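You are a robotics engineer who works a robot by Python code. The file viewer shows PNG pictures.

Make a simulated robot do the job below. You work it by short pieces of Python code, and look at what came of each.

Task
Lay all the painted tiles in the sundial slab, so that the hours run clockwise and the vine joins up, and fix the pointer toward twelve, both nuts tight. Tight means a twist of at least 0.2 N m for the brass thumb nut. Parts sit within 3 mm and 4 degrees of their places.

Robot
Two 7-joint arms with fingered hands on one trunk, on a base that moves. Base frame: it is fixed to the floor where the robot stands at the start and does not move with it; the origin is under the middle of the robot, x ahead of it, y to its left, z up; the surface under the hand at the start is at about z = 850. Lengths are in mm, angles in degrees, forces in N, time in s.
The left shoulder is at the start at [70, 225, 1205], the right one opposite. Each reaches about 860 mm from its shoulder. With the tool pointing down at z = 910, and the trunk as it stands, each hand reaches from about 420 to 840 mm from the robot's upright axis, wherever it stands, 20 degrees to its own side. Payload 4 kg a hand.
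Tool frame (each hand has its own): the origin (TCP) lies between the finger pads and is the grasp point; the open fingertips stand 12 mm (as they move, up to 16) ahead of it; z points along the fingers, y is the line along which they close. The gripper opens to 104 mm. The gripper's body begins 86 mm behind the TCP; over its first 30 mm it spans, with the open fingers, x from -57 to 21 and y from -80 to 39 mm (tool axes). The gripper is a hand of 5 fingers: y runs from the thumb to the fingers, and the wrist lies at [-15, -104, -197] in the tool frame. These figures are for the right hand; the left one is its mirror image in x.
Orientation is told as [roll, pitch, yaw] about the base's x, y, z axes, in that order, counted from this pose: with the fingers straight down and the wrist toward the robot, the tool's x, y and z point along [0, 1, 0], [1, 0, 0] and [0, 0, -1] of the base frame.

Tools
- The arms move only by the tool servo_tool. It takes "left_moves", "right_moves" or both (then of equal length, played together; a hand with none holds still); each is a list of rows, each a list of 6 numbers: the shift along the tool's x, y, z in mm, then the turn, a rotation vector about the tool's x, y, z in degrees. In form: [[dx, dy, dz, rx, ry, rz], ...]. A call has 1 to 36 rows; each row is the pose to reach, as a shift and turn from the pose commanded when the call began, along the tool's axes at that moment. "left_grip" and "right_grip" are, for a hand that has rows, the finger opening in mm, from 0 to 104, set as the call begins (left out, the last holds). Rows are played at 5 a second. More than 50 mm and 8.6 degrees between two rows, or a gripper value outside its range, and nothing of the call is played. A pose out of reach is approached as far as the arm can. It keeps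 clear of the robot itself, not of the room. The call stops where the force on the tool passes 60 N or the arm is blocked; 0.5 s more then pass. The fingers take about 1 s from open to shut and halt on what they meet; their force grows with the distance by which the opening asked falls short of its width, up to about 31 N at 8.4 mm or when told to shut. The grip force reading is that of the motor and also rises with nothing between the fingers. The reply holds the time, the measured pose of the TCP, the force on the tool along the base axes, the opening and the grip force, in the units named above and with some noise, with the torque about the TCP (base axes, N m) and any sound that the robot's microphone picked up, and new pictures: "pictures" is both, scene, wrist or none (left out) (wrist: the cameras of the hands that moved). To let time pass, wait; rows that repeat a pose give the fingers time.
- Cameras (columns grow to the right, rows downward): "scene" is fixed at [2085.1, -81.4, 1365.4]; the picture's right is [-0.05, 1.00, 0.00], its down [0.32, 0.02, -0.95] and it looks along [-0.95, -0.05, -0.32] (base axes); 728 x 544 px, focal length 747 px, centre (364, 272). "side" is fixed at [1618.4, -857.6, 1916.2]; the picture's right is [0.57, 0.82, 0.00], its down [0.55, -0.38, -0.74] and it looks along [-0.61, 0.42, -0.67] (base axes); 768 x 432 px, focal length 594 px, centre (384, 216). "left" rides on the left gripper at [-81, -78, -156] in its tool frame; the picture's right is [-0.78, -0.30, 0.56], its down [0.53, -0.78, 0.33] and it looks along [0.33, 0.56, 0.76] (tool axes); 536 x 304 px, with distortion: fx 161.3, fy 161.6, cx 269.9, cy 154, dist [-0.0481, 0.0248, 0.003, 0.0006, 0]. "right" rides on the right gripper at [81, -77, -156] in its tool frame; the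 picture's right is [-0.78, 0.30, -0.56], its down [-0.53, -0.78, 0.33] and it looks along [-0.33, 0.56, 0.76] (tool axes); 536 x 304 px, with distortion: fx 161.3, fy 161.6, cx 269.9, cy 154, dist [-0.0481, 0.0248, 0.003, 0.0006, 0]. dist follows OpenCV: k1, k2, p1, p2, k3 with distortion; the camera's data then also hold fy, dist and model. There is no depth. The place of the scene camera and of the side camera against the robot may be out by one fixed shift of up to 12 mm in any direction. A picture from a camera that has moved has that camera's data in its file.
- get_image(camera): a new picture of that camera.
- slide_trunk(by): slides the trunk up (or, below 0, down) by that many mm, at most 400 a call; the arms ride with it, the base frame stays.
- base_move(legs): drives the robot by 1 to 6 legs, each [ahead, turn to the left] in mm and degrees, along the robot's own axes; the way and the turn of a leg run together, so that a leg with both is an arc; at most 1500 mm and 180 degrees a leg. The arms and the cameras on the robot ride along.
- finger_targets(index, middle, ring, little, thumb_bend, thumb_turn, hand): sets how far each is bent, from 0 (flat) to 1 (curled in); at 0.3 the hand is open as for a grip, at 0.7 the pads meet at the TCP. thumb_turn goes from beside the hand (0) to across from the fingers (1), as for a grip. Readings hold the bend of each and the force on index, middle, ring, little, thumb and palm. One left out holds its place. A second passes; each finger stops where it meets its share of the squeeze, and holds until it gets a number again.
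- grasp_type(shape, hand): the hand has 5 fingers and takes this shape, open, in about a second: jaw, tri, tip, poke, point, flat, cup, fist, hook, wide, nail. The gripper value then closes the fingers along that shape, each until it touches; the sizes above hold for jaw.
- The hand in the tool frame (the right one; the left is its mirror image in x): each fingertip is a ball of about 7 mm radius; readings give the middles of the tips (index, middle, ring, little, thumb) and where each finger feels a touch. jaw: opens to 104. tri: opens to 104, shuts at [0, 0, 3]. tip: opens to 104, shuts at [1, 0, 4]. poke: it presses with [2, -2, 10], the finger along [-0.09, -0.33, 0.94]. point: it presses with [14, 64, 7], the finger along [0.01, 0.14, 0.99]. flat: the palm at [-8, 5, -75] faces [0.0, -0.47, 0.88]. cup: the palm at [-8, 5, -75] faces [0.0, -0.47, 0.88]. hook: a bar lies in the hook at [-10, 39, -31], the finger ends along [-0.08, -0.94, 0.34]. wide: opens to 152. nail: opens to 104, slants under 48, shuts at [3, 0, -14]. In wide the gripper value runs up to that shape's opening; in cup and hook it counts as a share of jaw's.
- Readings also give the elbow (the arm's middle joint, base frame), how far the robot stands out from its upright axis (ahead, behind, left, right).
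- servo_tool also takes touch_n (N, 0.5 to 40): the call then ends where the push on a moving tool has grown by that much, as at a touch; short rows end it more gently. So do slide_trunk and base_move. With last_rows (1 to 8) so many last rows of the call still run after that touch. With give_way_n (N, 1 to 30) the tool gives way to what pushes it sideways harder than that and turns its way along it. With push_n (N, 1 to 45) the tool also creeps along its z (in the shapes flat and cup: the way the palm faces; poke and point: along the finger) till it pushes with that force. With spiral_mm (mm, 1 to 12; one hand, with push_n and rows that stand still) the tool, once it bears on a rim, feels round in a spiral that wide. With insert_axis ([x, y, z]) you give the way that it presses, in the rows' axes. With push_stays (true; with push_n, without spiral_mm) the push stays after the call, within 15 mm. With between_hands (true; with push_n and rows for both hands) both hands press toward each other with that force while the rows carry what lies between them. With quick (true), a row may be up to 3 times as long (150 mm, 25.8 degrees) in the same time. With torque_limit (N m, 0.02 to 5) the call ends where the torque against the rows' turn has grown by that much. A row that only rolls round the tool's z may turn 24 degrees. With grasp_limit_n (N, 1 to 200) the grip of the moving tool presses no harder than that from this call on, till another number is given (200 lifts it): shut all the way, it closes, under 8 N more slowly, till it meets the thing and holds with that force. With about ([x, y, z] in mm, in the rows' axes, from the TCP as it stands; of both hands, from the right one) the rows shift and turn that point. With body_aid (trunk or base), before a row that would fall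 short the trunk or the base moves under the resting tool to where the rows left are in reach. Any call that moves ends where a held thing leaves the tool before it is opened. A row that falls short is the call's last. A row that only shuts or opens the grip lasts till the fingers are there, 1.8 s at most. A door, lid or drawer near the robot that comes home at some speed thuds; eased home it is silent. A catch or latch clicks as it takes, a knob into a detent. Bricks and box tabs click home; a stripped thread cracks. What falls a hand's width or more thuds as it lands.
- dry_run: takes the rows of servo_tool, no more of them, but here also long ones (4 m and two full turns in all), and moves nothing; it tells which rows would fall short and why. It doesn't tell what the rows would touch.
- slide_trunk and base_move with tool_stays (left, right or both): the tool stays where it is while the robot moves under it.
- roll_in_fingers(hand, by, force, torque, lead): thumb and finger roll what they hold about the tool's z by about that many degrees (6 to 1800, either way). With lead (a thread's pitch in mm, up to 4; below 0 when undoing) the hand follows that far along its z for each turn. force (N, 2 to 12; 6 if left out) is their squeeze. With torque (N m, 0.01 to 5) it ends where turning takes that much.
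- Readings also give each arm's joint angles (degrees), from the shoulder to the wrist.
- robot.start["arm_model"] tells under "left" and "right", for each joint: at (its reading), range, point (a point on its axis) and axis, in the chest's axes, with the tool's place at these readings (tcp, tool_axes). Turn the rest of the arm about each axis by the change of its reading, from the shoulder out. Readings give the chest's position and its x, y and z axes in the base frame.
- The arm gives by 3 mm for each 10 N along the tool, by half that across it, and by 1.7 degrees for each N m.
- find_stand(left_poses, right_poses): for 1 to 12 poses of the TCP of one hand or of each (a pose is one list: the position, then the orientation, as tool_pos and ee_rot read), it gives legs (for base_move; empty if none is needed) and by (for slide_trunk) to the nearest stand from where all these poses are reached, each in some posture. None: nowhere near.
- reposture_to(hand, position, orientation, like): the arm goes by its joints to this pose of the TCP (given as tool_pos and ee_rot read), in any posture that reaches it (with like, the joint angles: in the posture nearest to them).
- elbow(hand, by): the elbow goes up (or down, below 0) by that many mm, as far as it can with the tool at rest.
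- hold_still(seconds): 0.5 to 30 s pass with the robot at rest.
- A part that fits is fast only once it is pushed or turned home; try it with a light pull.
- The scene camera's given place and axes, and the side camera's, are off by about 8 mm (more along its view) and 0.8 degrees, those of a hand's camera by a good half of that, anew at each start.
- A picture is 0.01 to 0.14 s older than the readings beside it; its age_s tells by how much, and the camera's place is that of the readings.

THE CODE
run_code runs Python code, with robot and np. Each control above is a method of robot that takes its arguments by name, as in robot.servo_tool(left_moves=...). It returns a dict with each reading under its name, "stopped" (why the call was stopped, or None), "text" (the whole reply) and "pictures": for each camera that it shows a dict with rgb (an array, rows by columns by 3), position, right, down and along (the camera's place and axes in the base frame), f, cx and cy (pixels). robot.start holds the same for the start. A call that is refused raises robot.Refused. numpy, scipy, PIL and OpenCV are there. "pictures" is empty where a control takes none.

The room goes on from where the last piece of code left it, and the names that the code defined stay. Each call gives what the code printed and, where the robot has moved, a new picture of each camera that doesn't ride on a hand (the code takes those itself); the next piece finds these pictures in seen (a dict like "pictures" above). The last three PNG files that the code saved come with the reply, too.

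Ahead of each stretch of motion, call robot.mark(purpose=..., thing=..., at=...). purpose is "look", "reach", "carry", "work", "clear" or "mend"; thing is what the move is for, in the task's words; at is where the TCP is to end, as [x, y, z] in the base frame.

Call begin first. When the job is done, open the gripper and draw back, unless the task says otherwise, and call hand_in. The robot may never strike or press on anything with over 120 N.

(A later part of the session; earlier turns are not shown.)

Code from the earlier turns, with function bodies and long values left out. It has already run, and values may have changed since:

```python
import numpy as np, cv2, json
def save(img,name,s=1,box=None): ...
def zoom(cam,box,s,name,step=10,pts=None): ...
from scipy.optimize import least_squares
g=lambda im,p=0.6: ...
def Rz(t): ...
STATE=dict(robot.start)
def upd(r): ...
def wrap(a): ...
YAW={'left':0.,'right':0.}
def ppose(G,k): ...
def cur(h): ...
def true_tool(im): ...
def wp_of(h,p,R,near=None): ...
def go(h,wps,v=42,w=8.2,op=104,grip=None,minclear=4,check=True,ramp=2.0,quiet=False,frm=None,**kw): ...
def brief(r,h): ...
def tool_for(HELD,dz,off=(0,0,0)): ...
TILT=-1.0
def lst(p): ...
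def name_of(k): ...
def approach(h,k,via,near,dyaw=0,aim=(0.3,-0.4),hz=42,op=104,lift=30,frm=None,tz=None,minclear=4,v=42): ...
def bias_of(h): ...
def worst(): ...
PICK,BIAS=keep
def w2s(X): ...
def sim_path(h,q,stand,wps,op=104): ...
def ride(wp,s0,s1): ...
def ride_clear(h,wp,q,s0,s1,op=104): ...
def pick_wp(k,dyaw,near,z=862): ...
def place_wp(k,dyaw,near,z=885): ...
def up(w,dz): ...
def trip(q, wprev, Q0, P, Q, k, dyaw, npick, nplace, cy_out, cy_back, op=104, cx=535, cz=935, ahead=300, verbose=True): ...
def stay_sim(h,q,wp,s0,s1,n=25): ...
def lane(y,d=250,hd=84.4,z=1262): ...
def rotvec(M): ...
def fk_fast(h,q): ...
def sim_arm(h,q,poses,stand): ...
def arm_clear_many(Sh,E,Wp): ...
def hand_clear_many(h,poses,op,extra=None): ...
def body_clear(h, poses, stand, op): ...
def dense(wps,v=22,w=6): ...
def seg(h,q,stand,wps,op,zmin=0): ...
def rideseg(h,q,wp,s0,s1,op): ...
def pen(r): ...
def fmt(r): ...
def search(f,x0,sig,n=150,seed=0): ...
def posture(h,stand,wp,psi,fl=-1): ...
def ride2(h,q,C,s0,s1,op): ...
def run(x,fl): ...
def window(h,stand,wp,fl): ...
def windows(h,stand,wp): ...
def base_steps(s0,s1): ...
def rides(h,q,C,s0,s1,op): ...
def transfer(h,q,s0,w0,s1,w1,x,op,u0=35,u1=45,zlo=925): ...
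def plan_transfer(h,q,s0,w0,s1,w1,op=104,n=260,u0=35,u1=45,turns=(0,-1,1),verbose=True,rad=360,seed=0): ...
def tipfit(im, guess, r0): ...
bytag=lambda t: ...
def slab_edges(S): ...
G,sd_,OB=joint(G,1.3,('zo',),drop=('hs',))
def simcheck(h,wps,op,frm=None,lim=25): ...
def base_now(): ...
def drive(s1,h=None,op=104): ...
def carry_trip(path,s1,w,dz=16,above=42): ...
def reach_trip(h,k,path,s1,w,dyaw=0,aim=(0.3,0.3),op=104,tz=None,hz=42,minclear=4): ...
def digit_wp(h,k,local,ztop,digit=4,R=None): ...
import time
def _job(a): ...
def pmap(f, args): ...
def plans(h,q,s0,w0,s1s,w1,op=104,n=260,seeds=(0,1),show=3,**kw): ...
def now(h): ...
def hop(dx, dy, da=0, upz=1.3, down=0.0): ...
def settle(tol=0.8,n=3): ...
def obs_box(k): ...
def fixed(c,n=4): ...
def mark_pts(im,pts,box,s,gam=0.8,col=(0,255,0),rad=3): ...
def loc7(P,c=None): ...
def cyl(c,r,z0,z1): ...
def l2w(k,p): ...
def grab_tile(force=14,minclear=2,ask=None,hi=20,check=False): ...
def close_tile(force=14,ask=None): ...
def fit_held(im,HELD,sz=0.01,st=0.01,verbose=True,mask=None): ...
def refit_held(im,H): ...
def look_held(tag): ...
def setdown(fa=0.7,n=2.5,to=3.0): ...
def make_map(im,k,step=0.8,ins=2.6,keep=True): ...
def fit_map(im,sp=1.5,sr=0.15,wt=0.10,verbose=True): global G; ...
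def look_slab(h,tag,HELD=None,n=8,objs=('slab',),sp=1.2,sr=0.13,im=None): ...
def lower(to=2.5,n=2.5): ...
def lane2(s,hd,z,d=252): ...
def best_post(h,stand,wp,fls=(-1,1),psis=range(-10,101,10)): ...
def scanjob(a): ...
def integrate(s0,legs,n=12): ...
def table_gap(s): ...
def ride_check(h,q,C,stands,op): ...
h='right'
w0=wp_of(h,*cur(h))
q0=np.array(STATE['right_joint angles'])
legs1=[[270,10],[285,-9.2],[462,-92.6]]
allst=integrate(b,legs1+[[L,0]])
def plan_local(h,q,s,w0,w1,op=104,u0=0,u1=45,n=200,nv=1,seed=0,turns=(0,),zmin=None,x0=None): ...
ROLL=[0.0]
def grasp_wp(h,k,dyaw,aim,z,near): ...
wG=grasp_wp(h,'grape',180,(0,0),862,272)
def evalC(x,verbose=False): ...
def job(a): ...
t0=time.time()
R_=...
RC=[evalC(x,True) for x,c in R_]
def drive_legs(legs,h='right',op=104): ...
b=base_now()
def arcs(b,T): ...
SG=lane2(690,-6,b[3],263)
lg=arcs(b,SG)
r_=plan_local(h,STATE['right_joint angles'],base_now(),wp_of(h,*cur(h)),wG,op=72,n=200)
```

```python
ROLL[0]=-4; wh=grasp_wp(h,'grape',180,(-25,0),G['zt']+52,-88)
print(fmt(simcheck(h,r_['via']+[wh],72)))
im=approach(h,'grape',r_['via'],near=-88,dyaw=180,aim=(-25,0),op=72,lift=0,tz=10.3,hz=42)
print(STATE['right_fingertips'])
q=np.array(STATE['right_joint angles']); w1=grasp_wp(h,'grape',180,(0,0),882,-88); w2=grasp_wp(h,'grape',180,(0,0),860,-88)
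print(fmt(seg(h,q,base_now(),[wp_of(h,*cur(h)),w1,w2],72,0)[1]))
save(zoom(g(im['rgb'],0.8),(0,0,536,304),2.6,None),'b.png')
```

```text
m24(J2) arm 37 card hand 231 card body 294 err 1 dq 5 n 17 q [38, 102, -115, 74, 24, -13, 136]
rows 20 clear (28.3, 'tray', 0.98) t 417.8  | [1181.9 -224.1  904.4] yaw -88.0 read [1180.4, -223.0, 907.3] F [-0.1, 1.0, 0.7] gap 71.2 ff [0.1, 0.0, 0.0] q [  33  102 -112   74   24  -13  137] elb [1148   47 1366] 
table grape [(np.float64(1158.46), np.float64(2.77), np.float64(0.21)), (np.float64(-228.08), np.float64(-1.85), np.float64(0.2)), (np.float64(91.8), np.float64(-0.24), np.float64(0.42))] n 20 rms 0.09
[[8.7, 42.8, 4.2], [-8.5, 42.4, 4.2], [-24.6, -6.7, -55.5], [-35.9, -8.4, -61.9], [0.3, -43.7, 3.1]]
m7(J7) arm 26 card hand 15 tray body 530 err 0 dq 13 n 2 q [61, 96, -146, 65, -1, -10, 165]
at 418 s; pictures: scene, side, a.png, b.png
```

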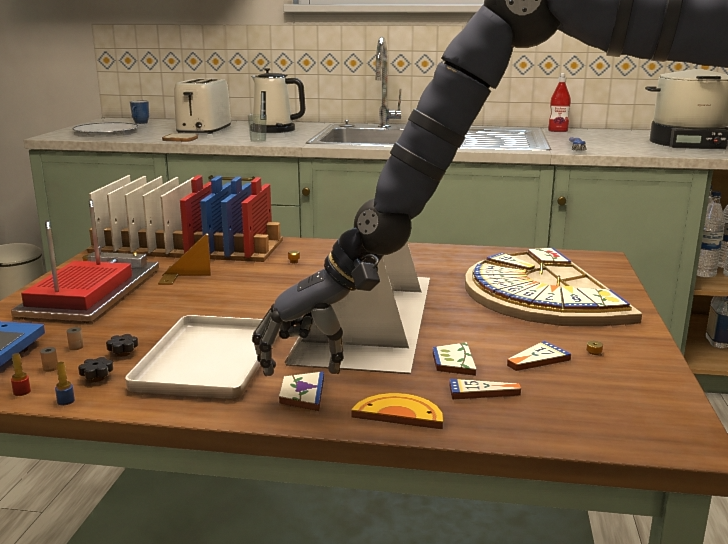

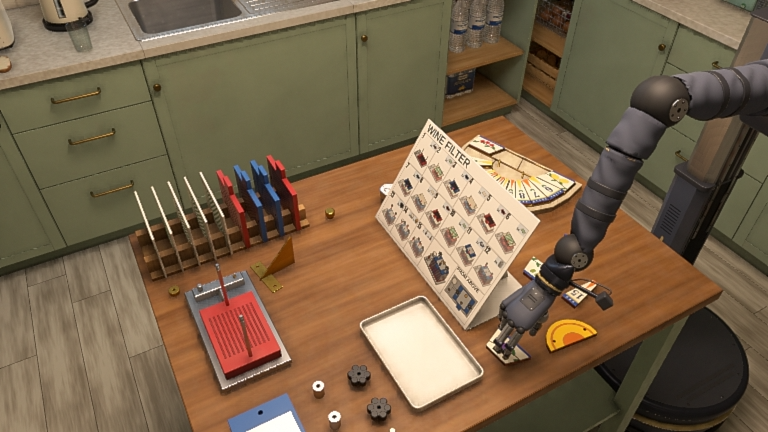

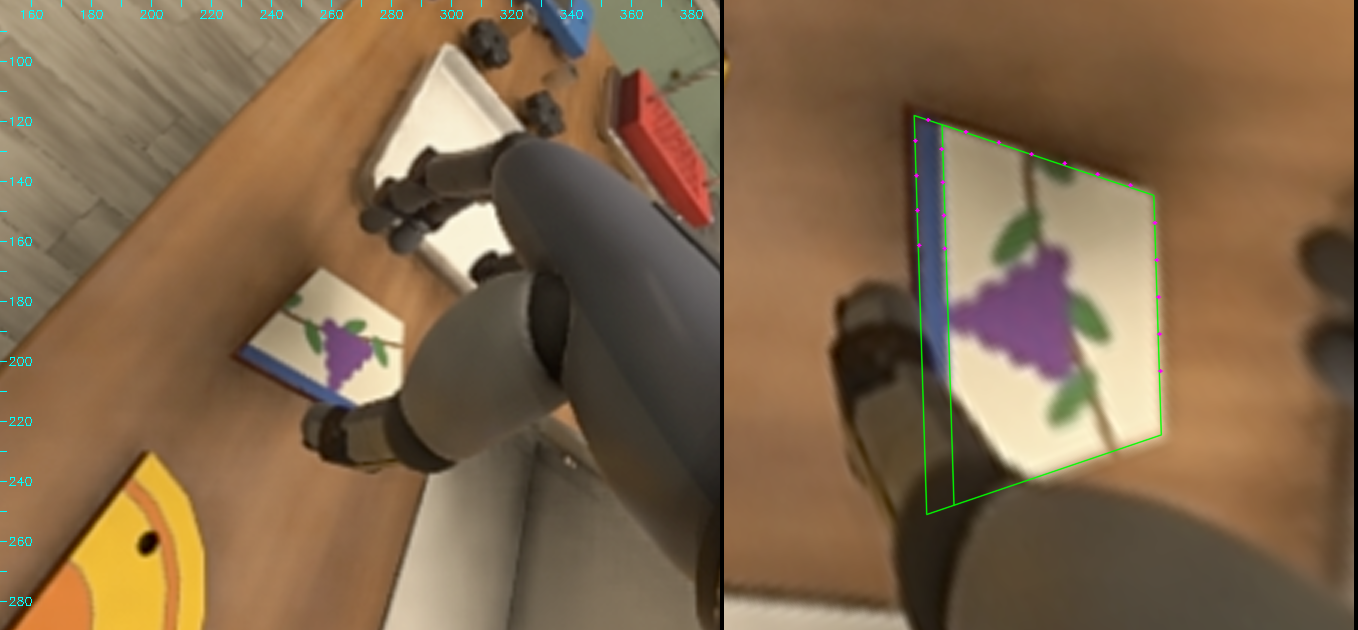

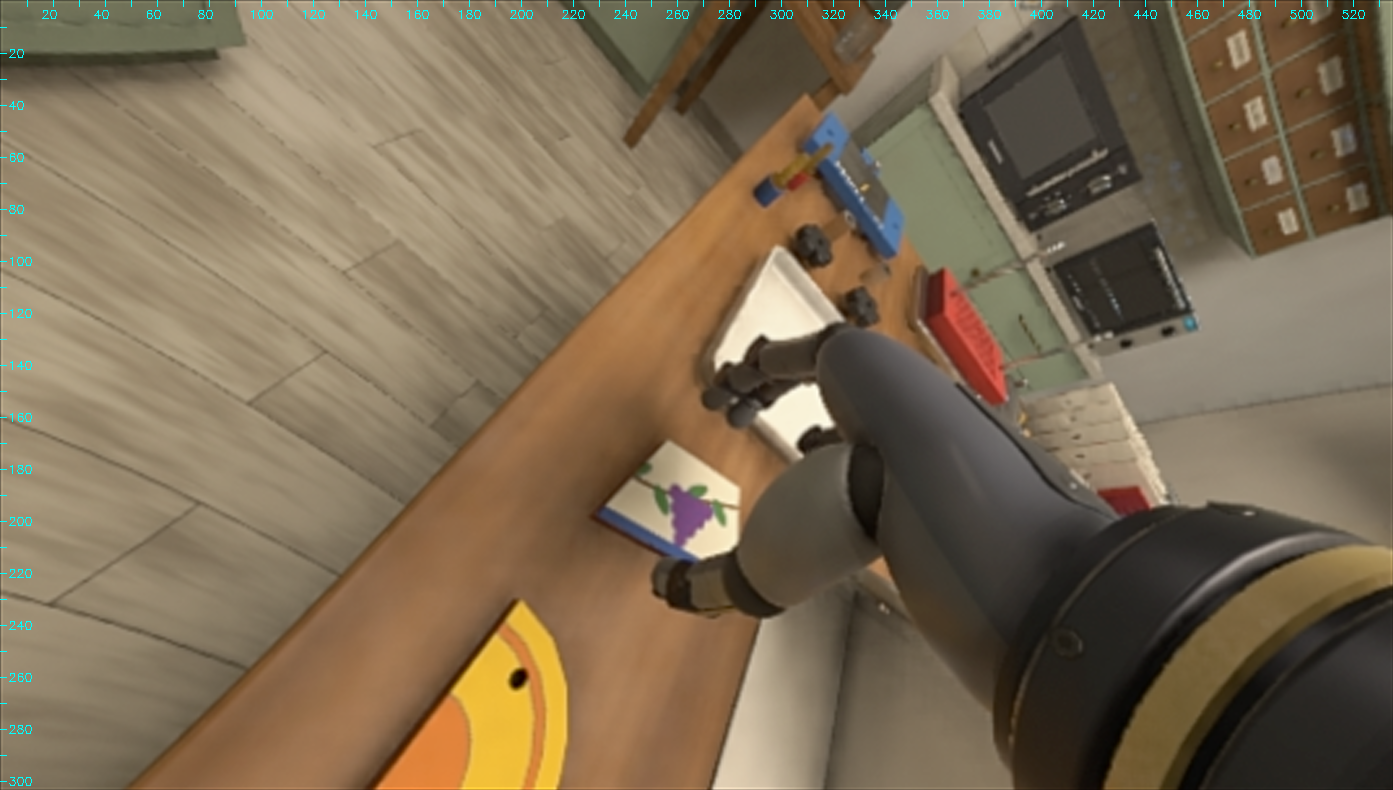

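```python
PICK['aim']=(1.5,0.0); PICK['tz']=10.6
H=grab_tile(check=True)
save(zoom(g(PICK['imc']['rgb'],0.8),(190,110,340,270),5,None),'b.png')
```

```text
rows 14 clear (13.8, 'tray', 0.88) t 421.4 stopped in row 14 (right hand): the force on the tool changed by as much as was asked; the | [1156.5 -228.6  860.7] yaw -88.0 read [1156.0, -226.9, 862.9] F [-0.6, -0.3, -0.3] gap 71.1 ff [0.0, 0.0, 0.3] q [  62   96 -146   65   -2  -10  166] elb [1158   41 1322] 
t 422.9  | [1156.7 -228.2  860.5] yaw -88.0 read [1156.6, -227.9, 862.6] F [0.2, 1.6, 3.2] gap 49.9 ff [5.8, 6.7, 14.9] q [  62   96 -146   65   -2  -10  166] elb [1158   41 1322] 
[[8.6, 25.7, 4.3], [-8.0, 26.3, 4.1], None, None, [0.7, -31.7, 4.5]]
z by pose -1.17 held fit closedgrape dx dy dz da dpitch droll [ 2.53 -0.29  0.   -0.58  0.    0.  ] ncc 0.950 n 4514
held fit closedgrape dx dy dz da dpitch droll [ 0.16 -0.17  0.33 -0.02  0.    0.  ] ncc 0.949 n 4699
in tool [ 2.09 -2.69 -0.29]
at 423 s; pictures: scene, side, b.png
```

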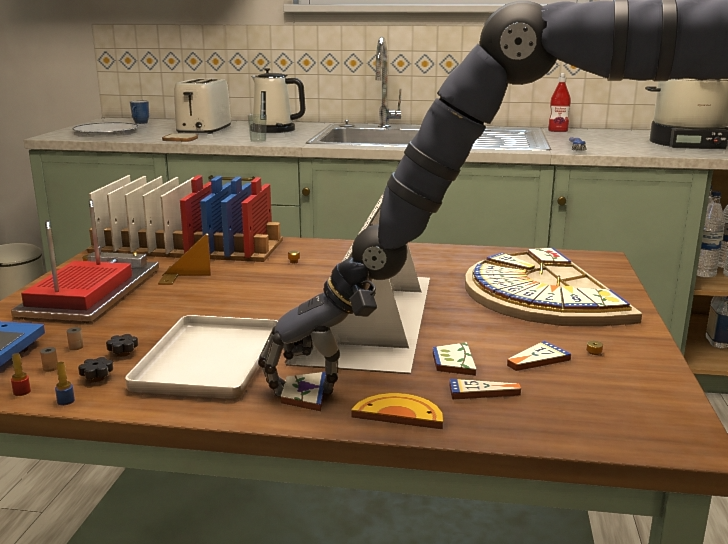

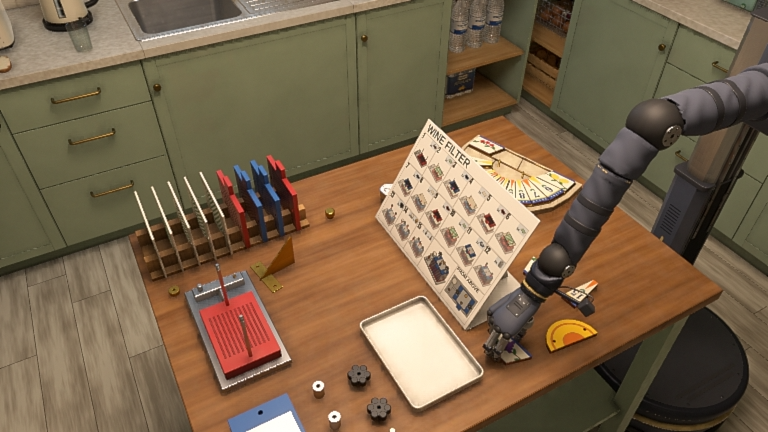

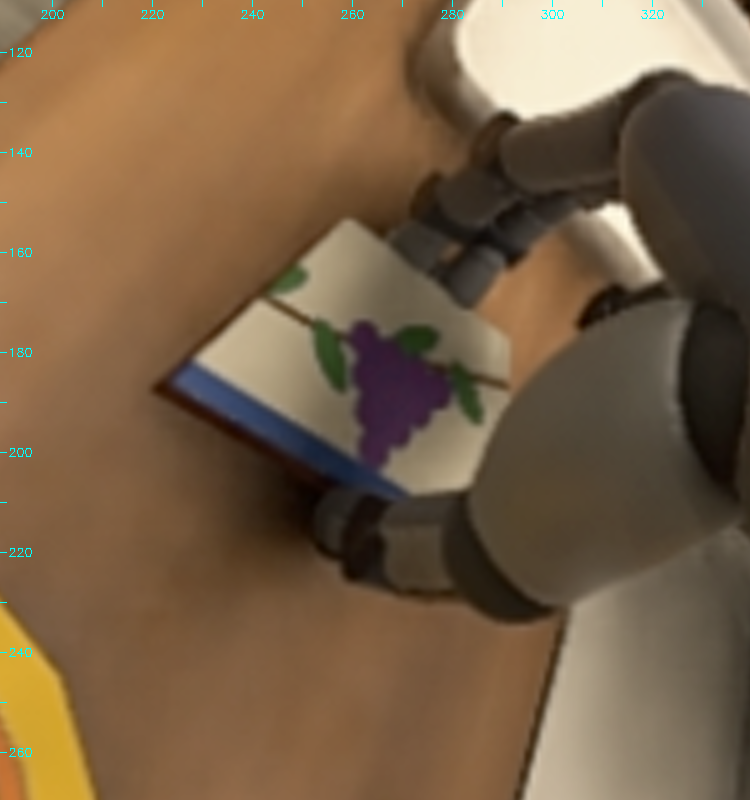

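```python
ROLL[0]=0; b=base_now(); t0=time.time()
RB=plans(*now('right'),[(b[0],b[1],-66,b[3]),(b[0],b[1],-74,b[3])],place_wp('grape',180,0),op=58,n=300,seeds=(0,1),show=4,u0=35,turns=(0,))
print(time.time()-t0)
```

```text
[1177, 598, -74, 1327] cost 71 yaw -88->-77 [1403, 29, 929, -33, 1458, 226, 929, 8, 922, 223, 934, -57]
    m17(J7) arm 23 card hand 27 card body 136 err 1 dq 13 n 17 q [33, 94, -87, 132, -2, -29, 80]
    m90(J0) arm 145 card hand 121 stud1 body 99 err 0 dq 0 n 8 q [33, 94, -87, 132, -2, -29, 80]
    m18(J4) arm 141 table hand 60 stud1 body 134 err 1 dq 8 n 7 q [74, 114, -136, 114, -52, -11, 127]
[1177, 598, -66, 1327] cost 72 yaw -88->-77 [1450, 9, 928, -76, 1536, 165, 954, -33, 870, 163, 970, -97]
    m17(J7) arm 24 card hand 28 card body 215 err 1 dq 13 n 17 q [42, 84, -78, 127, 19, -61, 95]
    m90(J0) arm 121 card hand 81 card body 99 err 0 dq 0 n 7 q [42, 84, -78, 127, 19, -61, 95]
    m14(J4) arm 141 table hand 35 stud1 body 194 err 1 dq 13 n 11 q [81, 129, -142, 113, -75, -5, 144]
[1177, 598, -66, 1327] cost 74 yaw -88->-77 [1360, -66, 928, -70, 1494, 247, 942, 1, 968, 210, 935, -51]
    m17(J7) arm 24 card hand 27 card body 127 err 1 dq 13 n 19 q [36, 88, -82, 134, 8, -42, 78]
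    m90(J0) arm 131 card hand 142 cardfoot body 99 err 0 dq 0 n 7 q [36, 88, -82, 134, 8, -42, 78]
    m15(J4) arm 141 table hand 69 stud1 body 116 err 1 dq 9 n 11 q [73, 123, -142, 113, -81, -13, 154]
[1177, 598, -74, 1327] cost 75 yaw -88->-77 [1438, 44, 925, -83, 1591, 251, 966, -30, 947, 130, 945, -82]
    m17(J7) arm 24 card hand 28 card body 184 err 1 dq 13 n 20 q [52, 67, -82, 127, 23, -77, 95]
    m90(J0) arm 118 card hand 98 cardfoot body 99 err 0 dq 0 n 8 q [52, 67, -82, 127, 23, -77, 95]
    m19(J3) arm 141 table hand 28 stud1 body 171 err 1 dq 8 n 11 q [77, 115, -138, 114, -45, -9, 118]
59.36064958572388
at 423 s; pictures: none, as the robot has not moved
```

```python
def plan_turn(h,q,s0,w0,hd1,w1,op,first=None,x0=None,n=200,seed=0,u0=35,u1=45,turn=0,verbose=True,wl=0.02):
    s1=(s0[0],s0[1],hd1,s0[3]); st=integrate(s0,[[0,hd1-s0[2]]],8); W=(w1[0],w0[1]+wrap(w1[1]-w0[1])+360*turn,TILT); a=first or up(w0,u0)
    def ev(x):
        A=(np.array(x[0:3]),x[3],TILT); C=(np.array(x[4:7]),x[7],TILT); q1,r1=seg(h,np.array(q),s0,[w0,a,A,C],op,w0[0][2]+u0+8); ac,hc,gp=ride_check(h,q1,C,st,op); C2=ride(C,s0,s1)
        B=((C2[0]+W[0]+[0,0,u1])/2+np.array(x[8:11]),(C2[1]+W[1])/2+x[11],TILT); q2,r2=seg(h,q1,s1,[C2,B,up(W,u1),W],op,W[0][2]+u1+8)
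        low=sum(max(0,925-p[0][2]) for p in (A,C,B)); ln=sum(np.linalg.norm(p[0]-r[0]) for p,r in ((a,A),(A,C),(C2,B),(B,W)))
        return pen(r1)+pen(r2)+1.2*max(0,55-ac[0])+2*max(0,35-hc[0])+low+wl*ln,(A,C,B,C2,q2,r1,r2,ac,hc)
    if x0 is None:
        C=ride(up(W,60),s1,s0); x0=np.concatenate([(a[0]+C[0])/2+[0,0,20],[(a[1]+C[1])/2],C[0],[C[1]],[0,0,10,0]])
    x,c=search(lambda x:ev(x)[0],x0,[25,25,12,15]*3,n=n,seed=seed); c,(A,C,B,C2,q2,r1,r2,ac,hc)=ev(x)
    txt='hd %.0f cost %.0f yaw %.0f->%.0f %s\n    %s\n    ride arm %.0f %s hand %.0f %s -> %s\n    %s'%(hd1,c,w0[1],W[1],np.round(x).astype(int).tolist(),fmt(r1),*ac,*hc,np.round(C2[0]),fmt(r2))
    return dict(q=q2,w=W,path=([a,A,C],[B]),cost=c,s=s1,txt=txt)
def turns(h,q,s0,w0,hds,w1,op,seeds=(0,),show=4,**kw):
    R=pmap(lambda a:plan_turn(h,q,s0,w0,a[0],w1,op,seed=a[1],**kw),[(hd,sd) for hd in hds for sd in seeds]); R.sort(key=lambda r:r['cost'])
    for r in R[:show]: print(r['txt'])
    return R
w0=wp_of(h,*cur(h)); first=(w0[0]+[14,6,35],)+w0[1:]
t0=time.time(); RB=turns(*now('right'),(-62,-70),place_wp('grape',180,0),58,seeds=(0,1),first=first,n=250); print(time.time()-t0)
```

```text
hd -70 cost 51 yaw -88->-77 [1224, -67, 939, -52, 1298, 34, 943, -19, -8, -5, 2, -1]
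    m19(J2) arm 30 card hand 32 card body 283 err 1 dq 15 n 10 q [65, 126, -124, 118, -40, -5, 121]
    ride arm 132 card hand 36 stud1 -> [727. 238. 943.]
    m16(J3) arm 140 table hand 29 stud1 body 265 err 1 dq 6 n 2 q [81, 123, -141, 114, -47, -6, 117]
hd -70 cost 52 yaw -88->-77 [1220, -82, 941, -50, 1281, 47, 947, -11, -4, 5, -3, -2]
    m14(J2) arm 30 card hand 29 card body 282 err 1 dq 15 n 11 q [72, 132, -126, 117, -45, 6, 114]
    ride arm 130 card hand 40 stud1 -> [731. 259. 947.]
    m16(J3) arm 140 table hand 27 stud1 body 265 err 1 dq 7 n 2 q [81, 123, -141, 114, -46, -6, 116]
hd -62 cost 74 yaw -88->-77 [1219, -144, 939, -66, 1265, 13, 943, -24, 2, -9, 5, 2]
    m16(J2) arm 29 card hand 36 card body 302 err 1 dq 15 n 9 q [70, 131, -127, 115, -38, -1, 118]
    ride arm 120 card hand 36 stud1 -> [746. 194. 943.]
    m6(J2) arm 140 table hand 33 stud1 body 276 err 1 dq 4 n 4 q [86, 140, -143, 111, -45, 2, 109]
hd -62 cost 75 yaw -88->-77 [1220, -143, 943, -71, 1227, -5, 947, -44, 2, -13, 19, -3]
    m15(J2) arm 29 card hand 43 tray body 312 err 1 dq 15 n 9 q [64, 132, -128, 117, -29, -14, 126]
    ride arm 134 card hand 38 card -> [709. 215. 947.]
    m6(J2) arm 140 table hand 33 stud1 body 275 err 1 dq 6 n 4 q [86, 140, -142, 111, -48, 2, 112]
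16.069876670837402
at 423 s; pictures: none, as the robot has not moved
```

```python
def turn_to(hd,h='right',op=104):
    d=wrap(hd-base_now()[2])
    if abs(d)>1.5: drive_legs([[0,round(float(d),1)]],h,op)
def carry_turn(r_,dz=16,above=42,minclear=3):
    h,k,H=PICK['h'],PICK['k'],PICK['H']; op=PICK['op']-7; path,w=r_['path'],r_['w']
    robot.mark(purpose='carry',thing=name_of(k),at=lst(tool_for(H,4)[0]))
    simcheck(h,path[0],op,lim=20); r=go(h,path[0],v=38,ramp=3,op=op)
    if r[h+'_finger forces'][4]<3: raise Exception('lost it')
    turn_to(r_['s'][2],h,op)
    wps=[wp_of(h,*tool_for(H,above),near=w[1]),wp_of(h,*tool_for(H,dz),near=w[1])]
    if np.linalg.norm((cur(h)[0]-w[0])[:2])>90: wps=path[1]+wps
    print('   sim',fmt(simcheck(h,wps,op))); r=go(h,wps,v=38,ramp=3,op=op,minclear=minclear)
    if r[h+'_finger forces'][4]<3: raise Exception('lost it')
    return look_held(f'hoverP{k}')
BIAS['right']=(0.0,0.0,0)
e=carry_turn(RB[0],dz=26,above=45)
save(zoom(g(PICK['im']['rgb'],0.7),(235,110,325,200),11,None),'c.png')
```

```text
rows 13 clear (20.2, 'tray', 0.0) t 425.9  | [1298.1   32.9  942.5] yaw -19.2 read [1297.7, 33.5, 944.2] F [-0.3, -0.1, -1.8] gap 49.1 ff [4.9, 6.3, 11.1] q [  66  127 -124  118  -35   -4  116] elb [1017  114 1391] 
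ride (np.float64(131.8406725164392), 'card') (np.float64(35.098075066469505), 'stud1') [262. 297.]
legs [[0, -63.5]] -> [1175.5, 598.3, -69.8]  planned [1177.  598.  -70.] [262. 298.]
   sim m21(J2) arm 163 table hand 31 stud1 body 260 err 1 dq 5 n 2 q [72, 122, -135, 118, -41, -12, 111]
Traceback (most recent call last):
  File "code163", line 16, in <module>
    e=carry_turn(RB[0],dz=26,above=45)
  File "code163", line 12, in carry_turn
    print('   sim',fmt(simcheck(h,wps,op))); r=go(h,wps,v=38,ramp=3,op=op,minclear=minclear)
                                               ~~^^^^^^^^^^^^^^^^^^^^^^^^^^^^^^^^^^^^^^^^^^^
  File "code35", line 41, in go
    if cl[0]<minclear: raise Exception(f'clearance {cl}')
                       ^^^^^^^^^^^^^^^^^^^^^^^^^^^^^^^^^^
Exception: clearance (1.5, 'stud1', 0.86)
at 429 s; pictures: scene, side
```

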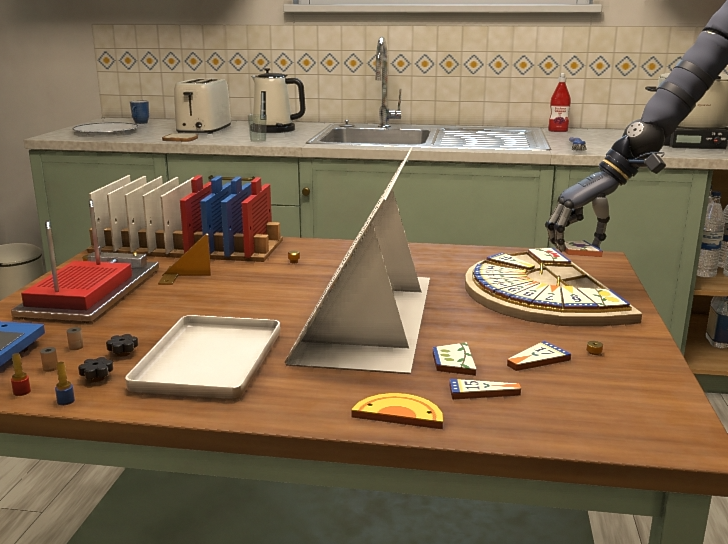

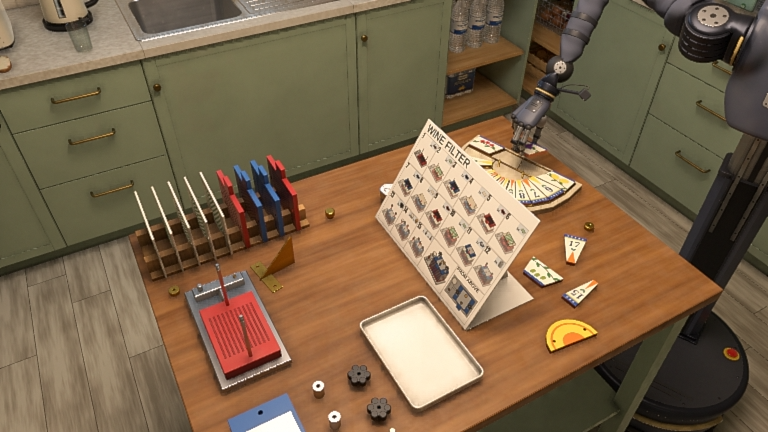

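```python
H=PICK['H']; PICK['op']=62
wps=[wp_of(h,*tool_for(H,48),near=-77),wp_of(h,*tool_for(H,32),near=-77)]
r=go(h,wps,v=25,ramp=2,op=55,minclear=2)
e=look_held('hoverPgrape'); print(STATE['right_fingertips'])
save(zoom(g(PICK['im']['rgb'],0.7),(235,110,325,200),11,None),'c.png')
```

```text
rows 2 clear (5.5, 'stud1', 0.86) t 429.8  | [751.9 246.2 912.7] yaw -76.1 read [750.4, 245.7, 913.4] F [-0.8, -0.2, -1.7] gap 49.3 ff [4.9, 7.0, 11.7] q [  70  123 -132  119  -40  -11  111] elb [ 666  510 1369] 
pose fit hoverPgrape n 49 rms 0.12 tool [749.1 247.  910.9] [ -4.05  -0.81 -76.24] shift [-2.7  0.8 -1.8] sd [0.77 0.44 0.66 0.1  0.12 0.09]
map fit hoverPgrape {'lemon': (4198, np.float64(0.88)), 7: (3362, np.float64(0.93)), 9: (2237, np.float64(0.85)), 10: (1506, np.float64(0.79)), 11: (755, np.float64(0.76)), 6: (4149, np.float64(0.94)), 8: (2849, np.float64(0.93))} strips 49 0.16 tool [749.4 247.5 910.6] [ -4.24  -1.05 -76.27] sd [0.47 0.44 0.27 0.1  0.1  0.09]
held fit hoverPgrape dx dy dz da dpitch droll [-0.02  0.02  0.09 -0.21  0.55  0.58] ncc 0.961 n 4640
   ncc 0.960 slid [-0.1  0.1  0. ] err (array([-0.2 ,  1.2 , 30.49]), array([-1.05,  0.23,  0.05]))
[[8.9, 31.9, 4.1], [-8.1, 29.3, 4.2], [-24.8, -3.8, -64.6], [-37.3, -6.0, -70.2], [1.4, -35.9, 2.8]]
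at 430 s; pictures: scene, side, b.png, c.png
```

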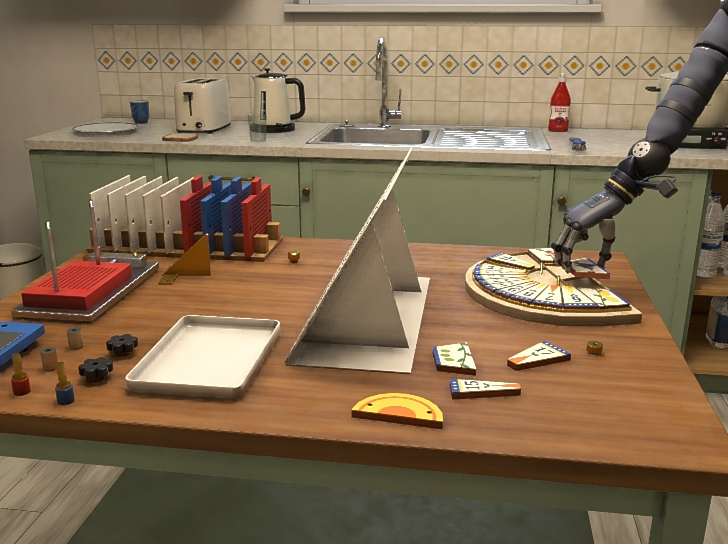

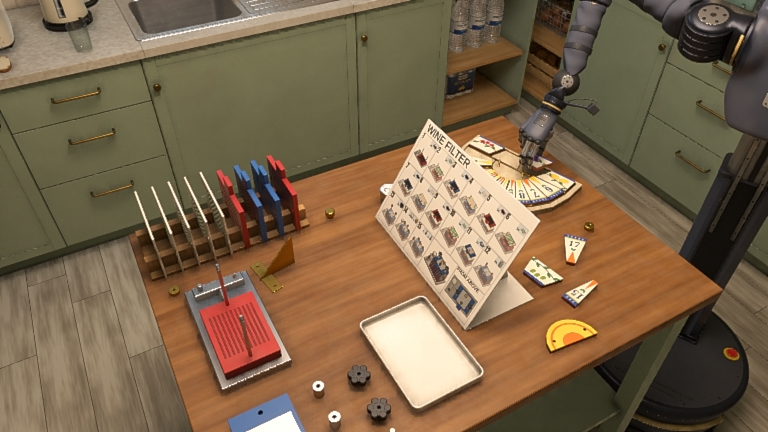

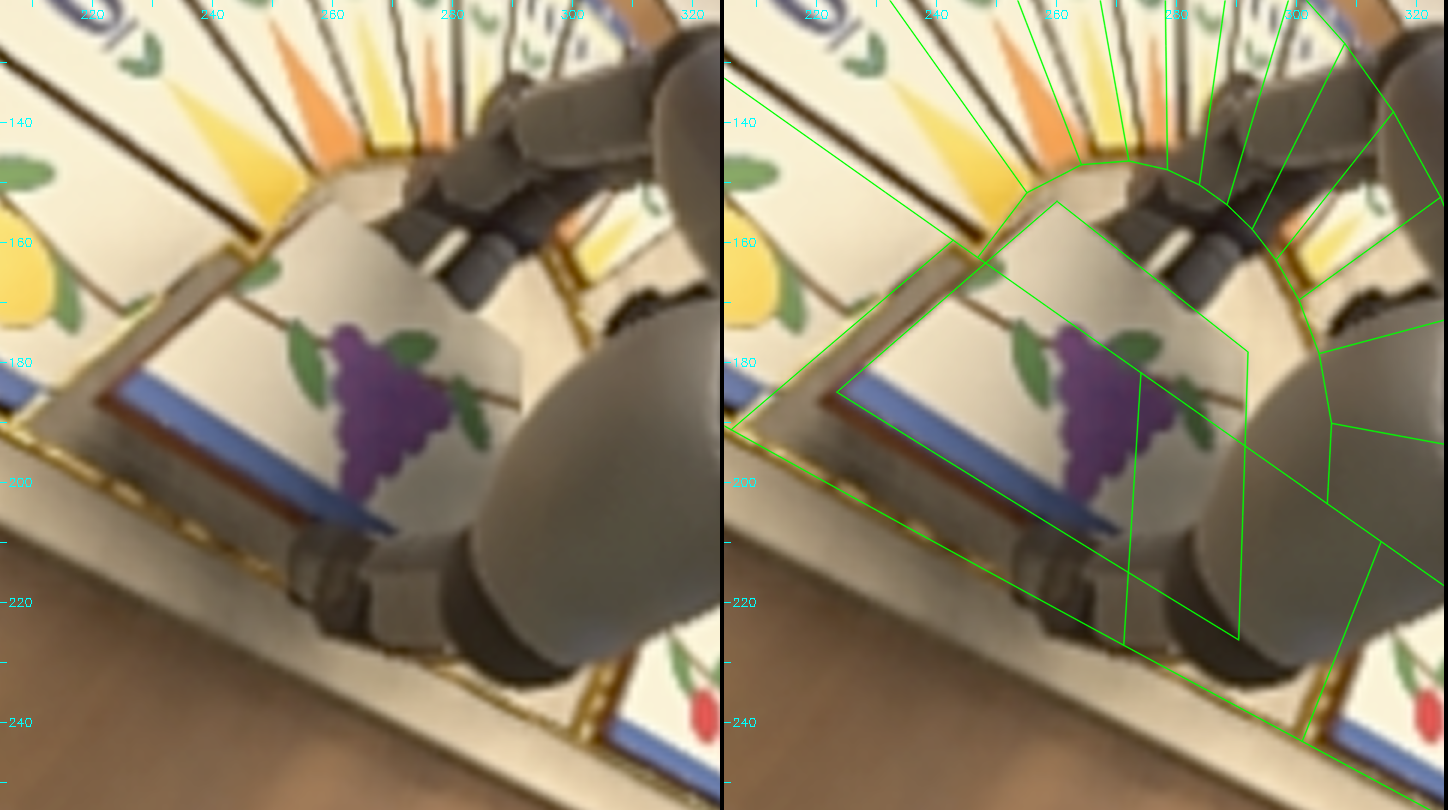

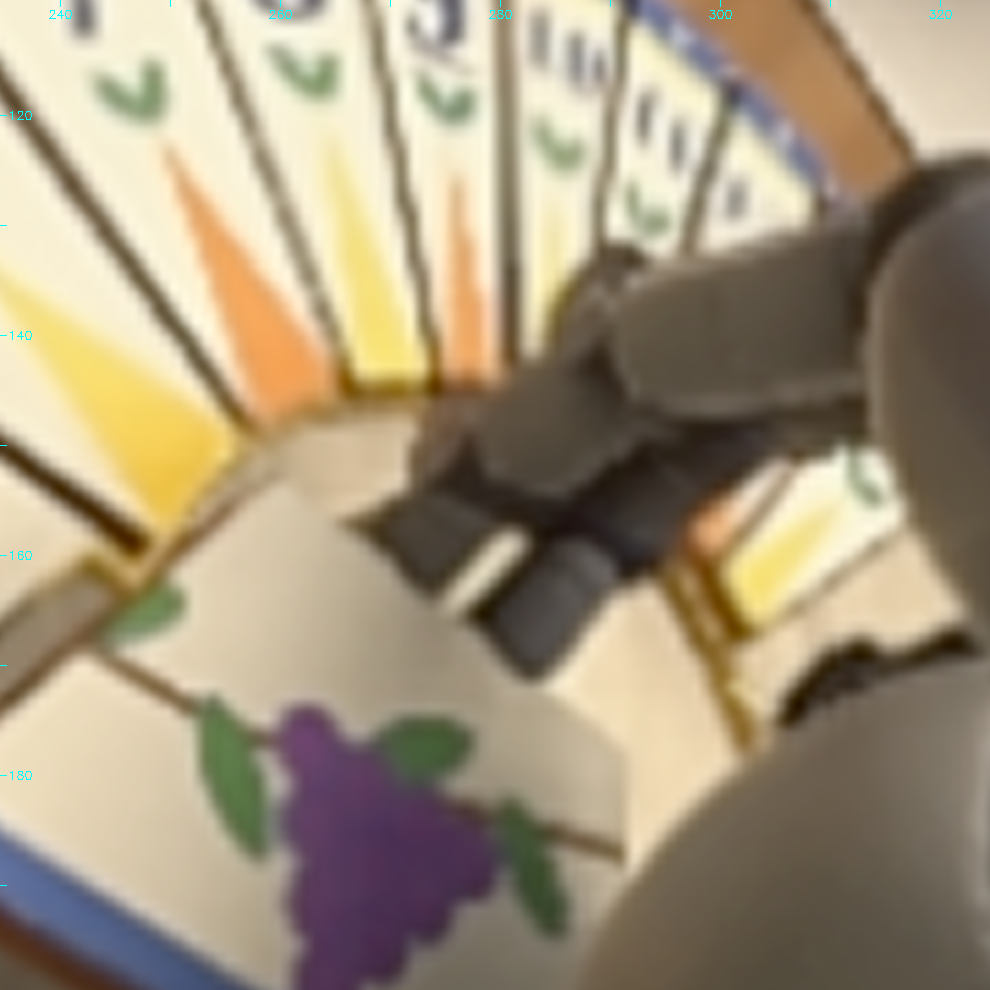

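```python
def lower(to=2.5,n=2.5,v=2.6):
    h,k,H=PICK['h'],PICK['k'],PICK['H']; b=bias_of(h); z0=PICK['e'][0][2]
    r=go(h,[wp_of(h,*tool_for(H,z0-1.5,b)),wp_of(h,*tool_for(H,to,b))],v=v,ramp=1,frm=true_tool(PICK['im']),op=PICK['op']-7,touch_n=n,check=False,minclear=-5)
    return look_held(f'touchP{k}')
lower(v=3.6); print(worst(),STATE['right_touch'])
```

```text
rows 9 clear (0.1, 'stud1', 0.8) t 432.3 stopped in row 9 (right hand): the force on the tool changed by as much as was asked; the  | [750.3 247.3 887.7] yaw -75.4 read [749.7, 247.8, 888.1] F [-0.3, -0.5, 0.4] gap 49.5 ff [5.7, 8.0, 12.7] q [  77  122 -139  115  -42  -10  110] elb [ 664  507 1348] 
pose fit touchPgrape n 47 rms 0.08 tool [749.  248.7 886.4] [ -3.96  -0.47 -75.37] shift [-1.3  1.4 -1.3] sd [0.79 0.39 0.71 0.1  0.12 0.08]
map fit touchPgrape {'lemon': (4198, np.float64(0.85)), 7: (3362, np.float64(0.94)), 9: (2112, np.float64(0.85)), 10: (1448, np.float64(0.77)), 11: (799, np.float64(0.79)), 6: (4157, np.float64(0.94)), 8: (2849, np.float64(0.94))} strips 47 0.16 tool [749.1 249.  885.9] [ -4.14  -0.65 -75.38] sd [0.41 0.38 0.26 0.1  0.09 0.08]
   ncc 0.958 slid [-0.8  0.1  0.1] err (array([1.24, 1.99, 5.8 ]), array([ 1.16, -0.17, -0.05]))
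2.3566247468148007 [[8.1, 25.6, 4.4], [-9.0, 26.2, 3.3], None, None, [-1.3, -29.7, 2.9]]
at 432 s; pictures: scene, side, b.png
```

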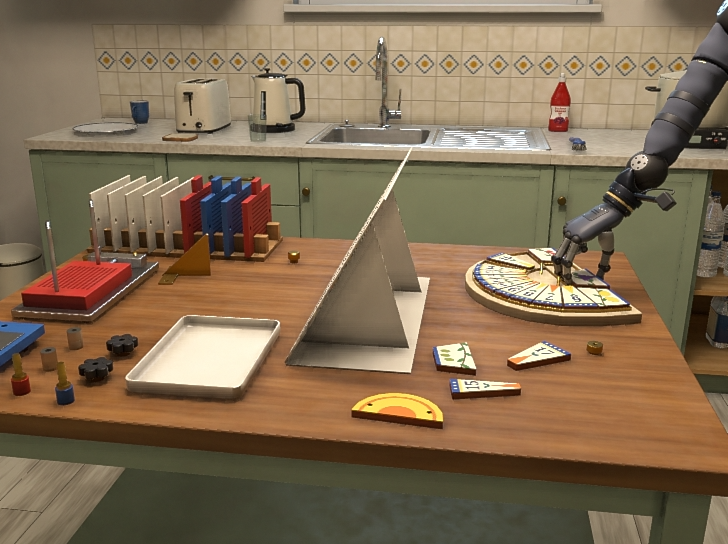

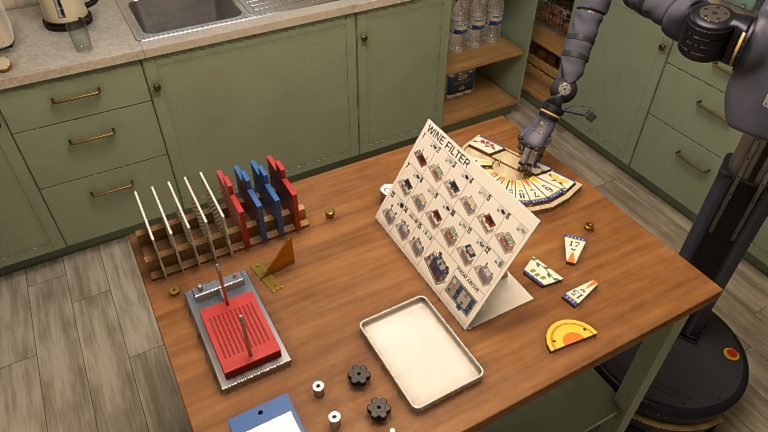

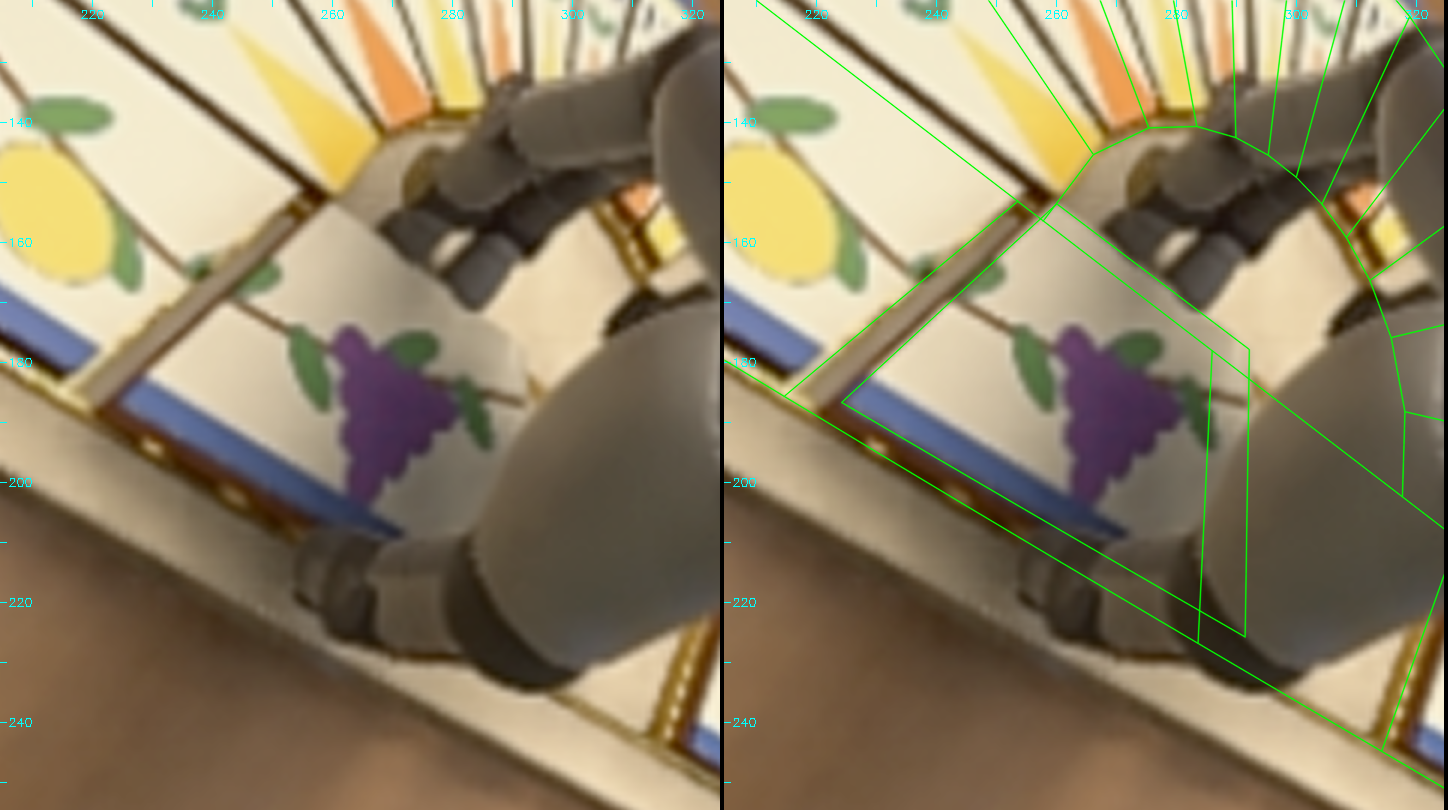

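```python
def reseat(fa=0.7,n=2.5,to=3.0,upz=2.0):
    h,k,H=PICK['h'],PICK['k'],PICK['H']; e,a=PICK['e']; b=bias_of(h); p,R=true_tool(PICK['im']); Rw=Rz(np.radians(ppose(G,k)[1]))
    d=R.T@Rw@np.array([b[0]-e[0],b[1]-e[1],0.]); dn=R.T@np.array([0,0,-1.]); rv=R.T@np.array([0,0,-a[0]*fa]); dz=e[2]-to; m=max(2,int(np.ceil((dz+upz)/2.0)))
    rows=[np.r_[0.5*d-upz*dn,0.5*rv],np.r_[d-upz*dn,rv]]+[np.r_[d+dn*(-upz+(dz+upz)*(i+1)/m),rv] for i in range(m)]
    r=upd(robot.servo_tool(**{h+'_moves':[[float(v) for v in x] for x in rows]},touch_n=n)); brief(r,h); e=look_held(f"setP{k}"); print('   worst %.2f'%worst(),STATE[h+'_touch']); return e
e=reseat()
```

```text
t 433.5 stopped in row 4 (right hand): the force on the tool changed by as much as was asked; the  | [753.3 247.9 889. ] yaw -75.9 read [752.1, 248.8, 890.9] F [-1.0, 1.6, -0.6] gap 49.5 ff [5.3, 8.8, 13.2] q [  76  122 -139  116  -41  -11  110] elb [ 664  504 1350] 
pose fit setPgrape n 47 rms 0.06 tool [751.3 248.9 888.5] [ -3.98  -0.43 -76.01] shift [-2.   0.9 -0.5] sd [0.76 0.4  0.67 0.1  0.12 0.08]
map fit setPgrape {'lemon': (4194, np.float64(0.86)), 7: (3362, np.float64(0.94)), 9: (2092, np.float64(0.86)), 10: (1436, np.float64(0.78)), 11: (788, np.float64(0.79)), 6: (4143, np.float64(0.94)), 8: (2848, np.float64(0.93))} strips 46 0.14 tool [751.3 249.3 888.5] [ -4.18  -0.66 -76.03] sd [0.41 0.39 0.26 0.1  0.09 0.08]
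   ncc 0.958 slid [ 0.  -0.3 -0. ] err (array([ 1.34, -0.29,  8.37]), array([ 0.66, -0.15, -0.  ]))
   worst 1.90 [[8.7, 25.9, 4.4], [-9.4, 27.1, 3.0], None, None, [-1.2, -31.6, 2.9]]
at 434 s; pictures: scene, side, b.png
```

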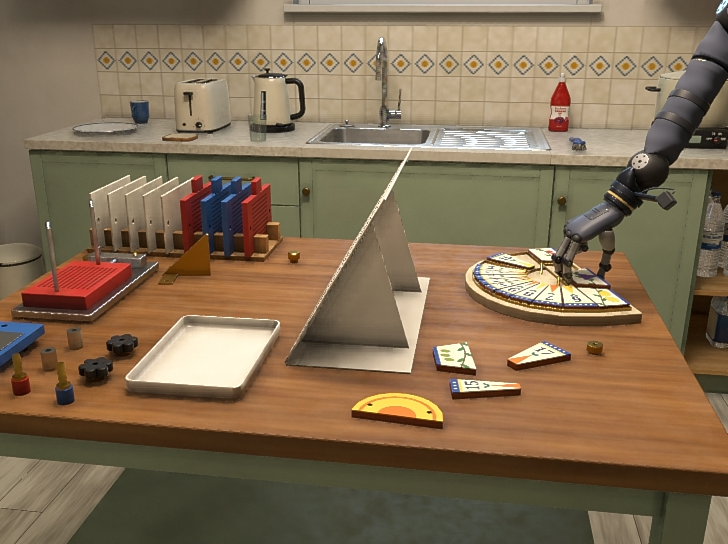

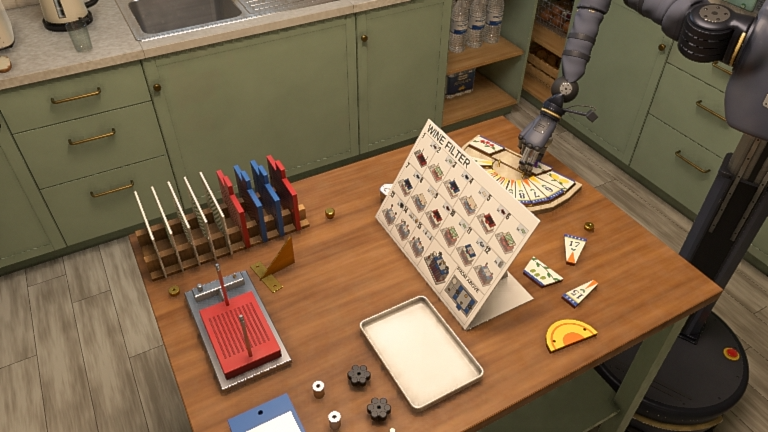

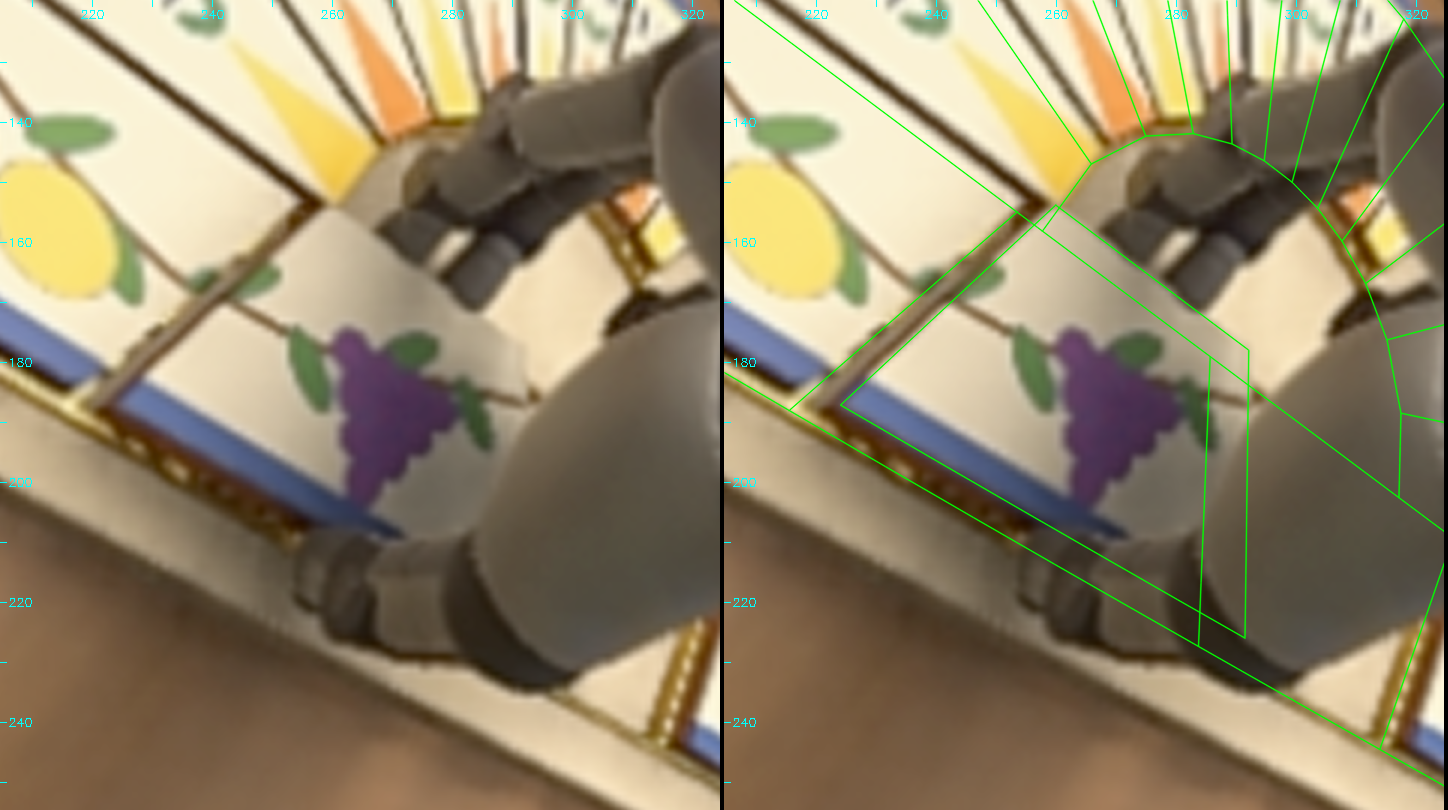

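```python
def shift_down(dx,dy,da,dz,n=3.0,step=1.6):
    h,k=PICK['h'],PICK['k']; p,R=true_tool(PICK['im']); Rw=Rz(np.radians(ppose(G,k)[1])); d=R.T@Rw@np.array([dx,dy,0.]); dn=R.T@np.array([0,0,-1.]); rv=R.T@np.array([0,0,da]); m=max(1,int(np.ceil(dz/step)))
    rows=[np.r_[d,rv]]+[np.r_[d+dn*dz*(i+1)/m,rv] for i in range(m)]
    r=upd(robot.servo_tool(**{h+'_moves':[[float(v) for v in x] for x in rows]},touch_n=n)); brief(r,h); e=look_held(f"setP{k}"); print('   worst %.2f'%worst(),STATE[h+'_touch']); return e
e=shift_down(-0.4,0.9,-0.6,5.0,n=3.5)
```

```text
t 435.3 stopped in row 5 (right hand): the force on the tool changed by as much as was asked; the  | [753.4 247.4 885.9] yaw -76.8 read [753.0, 248.0, 887.4] F [-2.5, 0.8, -0.3] gap 49.8 ff [5.4, 10.9, 13.2] q [  78  121 -140  116  -41  -12  110] elb [ 665  508 1350] 
pose fit setPgrape n 44 rms 0.06 tool [751.  248.6 884.6] [ -3.95  -0.73 -76.89] shift [-2.4  1.1 -1.2] sd [0.78 0.39 0.7  0.1  0.12 0.08]
map fit setPgrape {'lemon': (4196, np.float64(0.86)), 7: (3362, np.float64(0.94)), 9: (2132, np.float64(0.85)), 10: (1482, np.float64(0.79)), 11: (894, np.float64(0.74)), 6: (4151, np.float64(0.94)), 8: (2849, np.float64(0.94))} strips 44 0.17 tool [751.  249.  884.6] [ -4.21  -0.99 -76.93] sd [0.4  0.37 0.26 0.09 0.09 0.08]
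   ncc 0.954 slid [ 0.5 -0.1 -0. ] err (array([ 1.29, -0.42,  4.44]), array([-1.16,  0.17,  0.02]))
   worst 2.23 [[7.9, 25.7, 4.2], [-9.3, 25.3, 2.9], None, None, [0.7, -31.3, 3.2]]
at 435 s; pictures: scene, side, b.png
```

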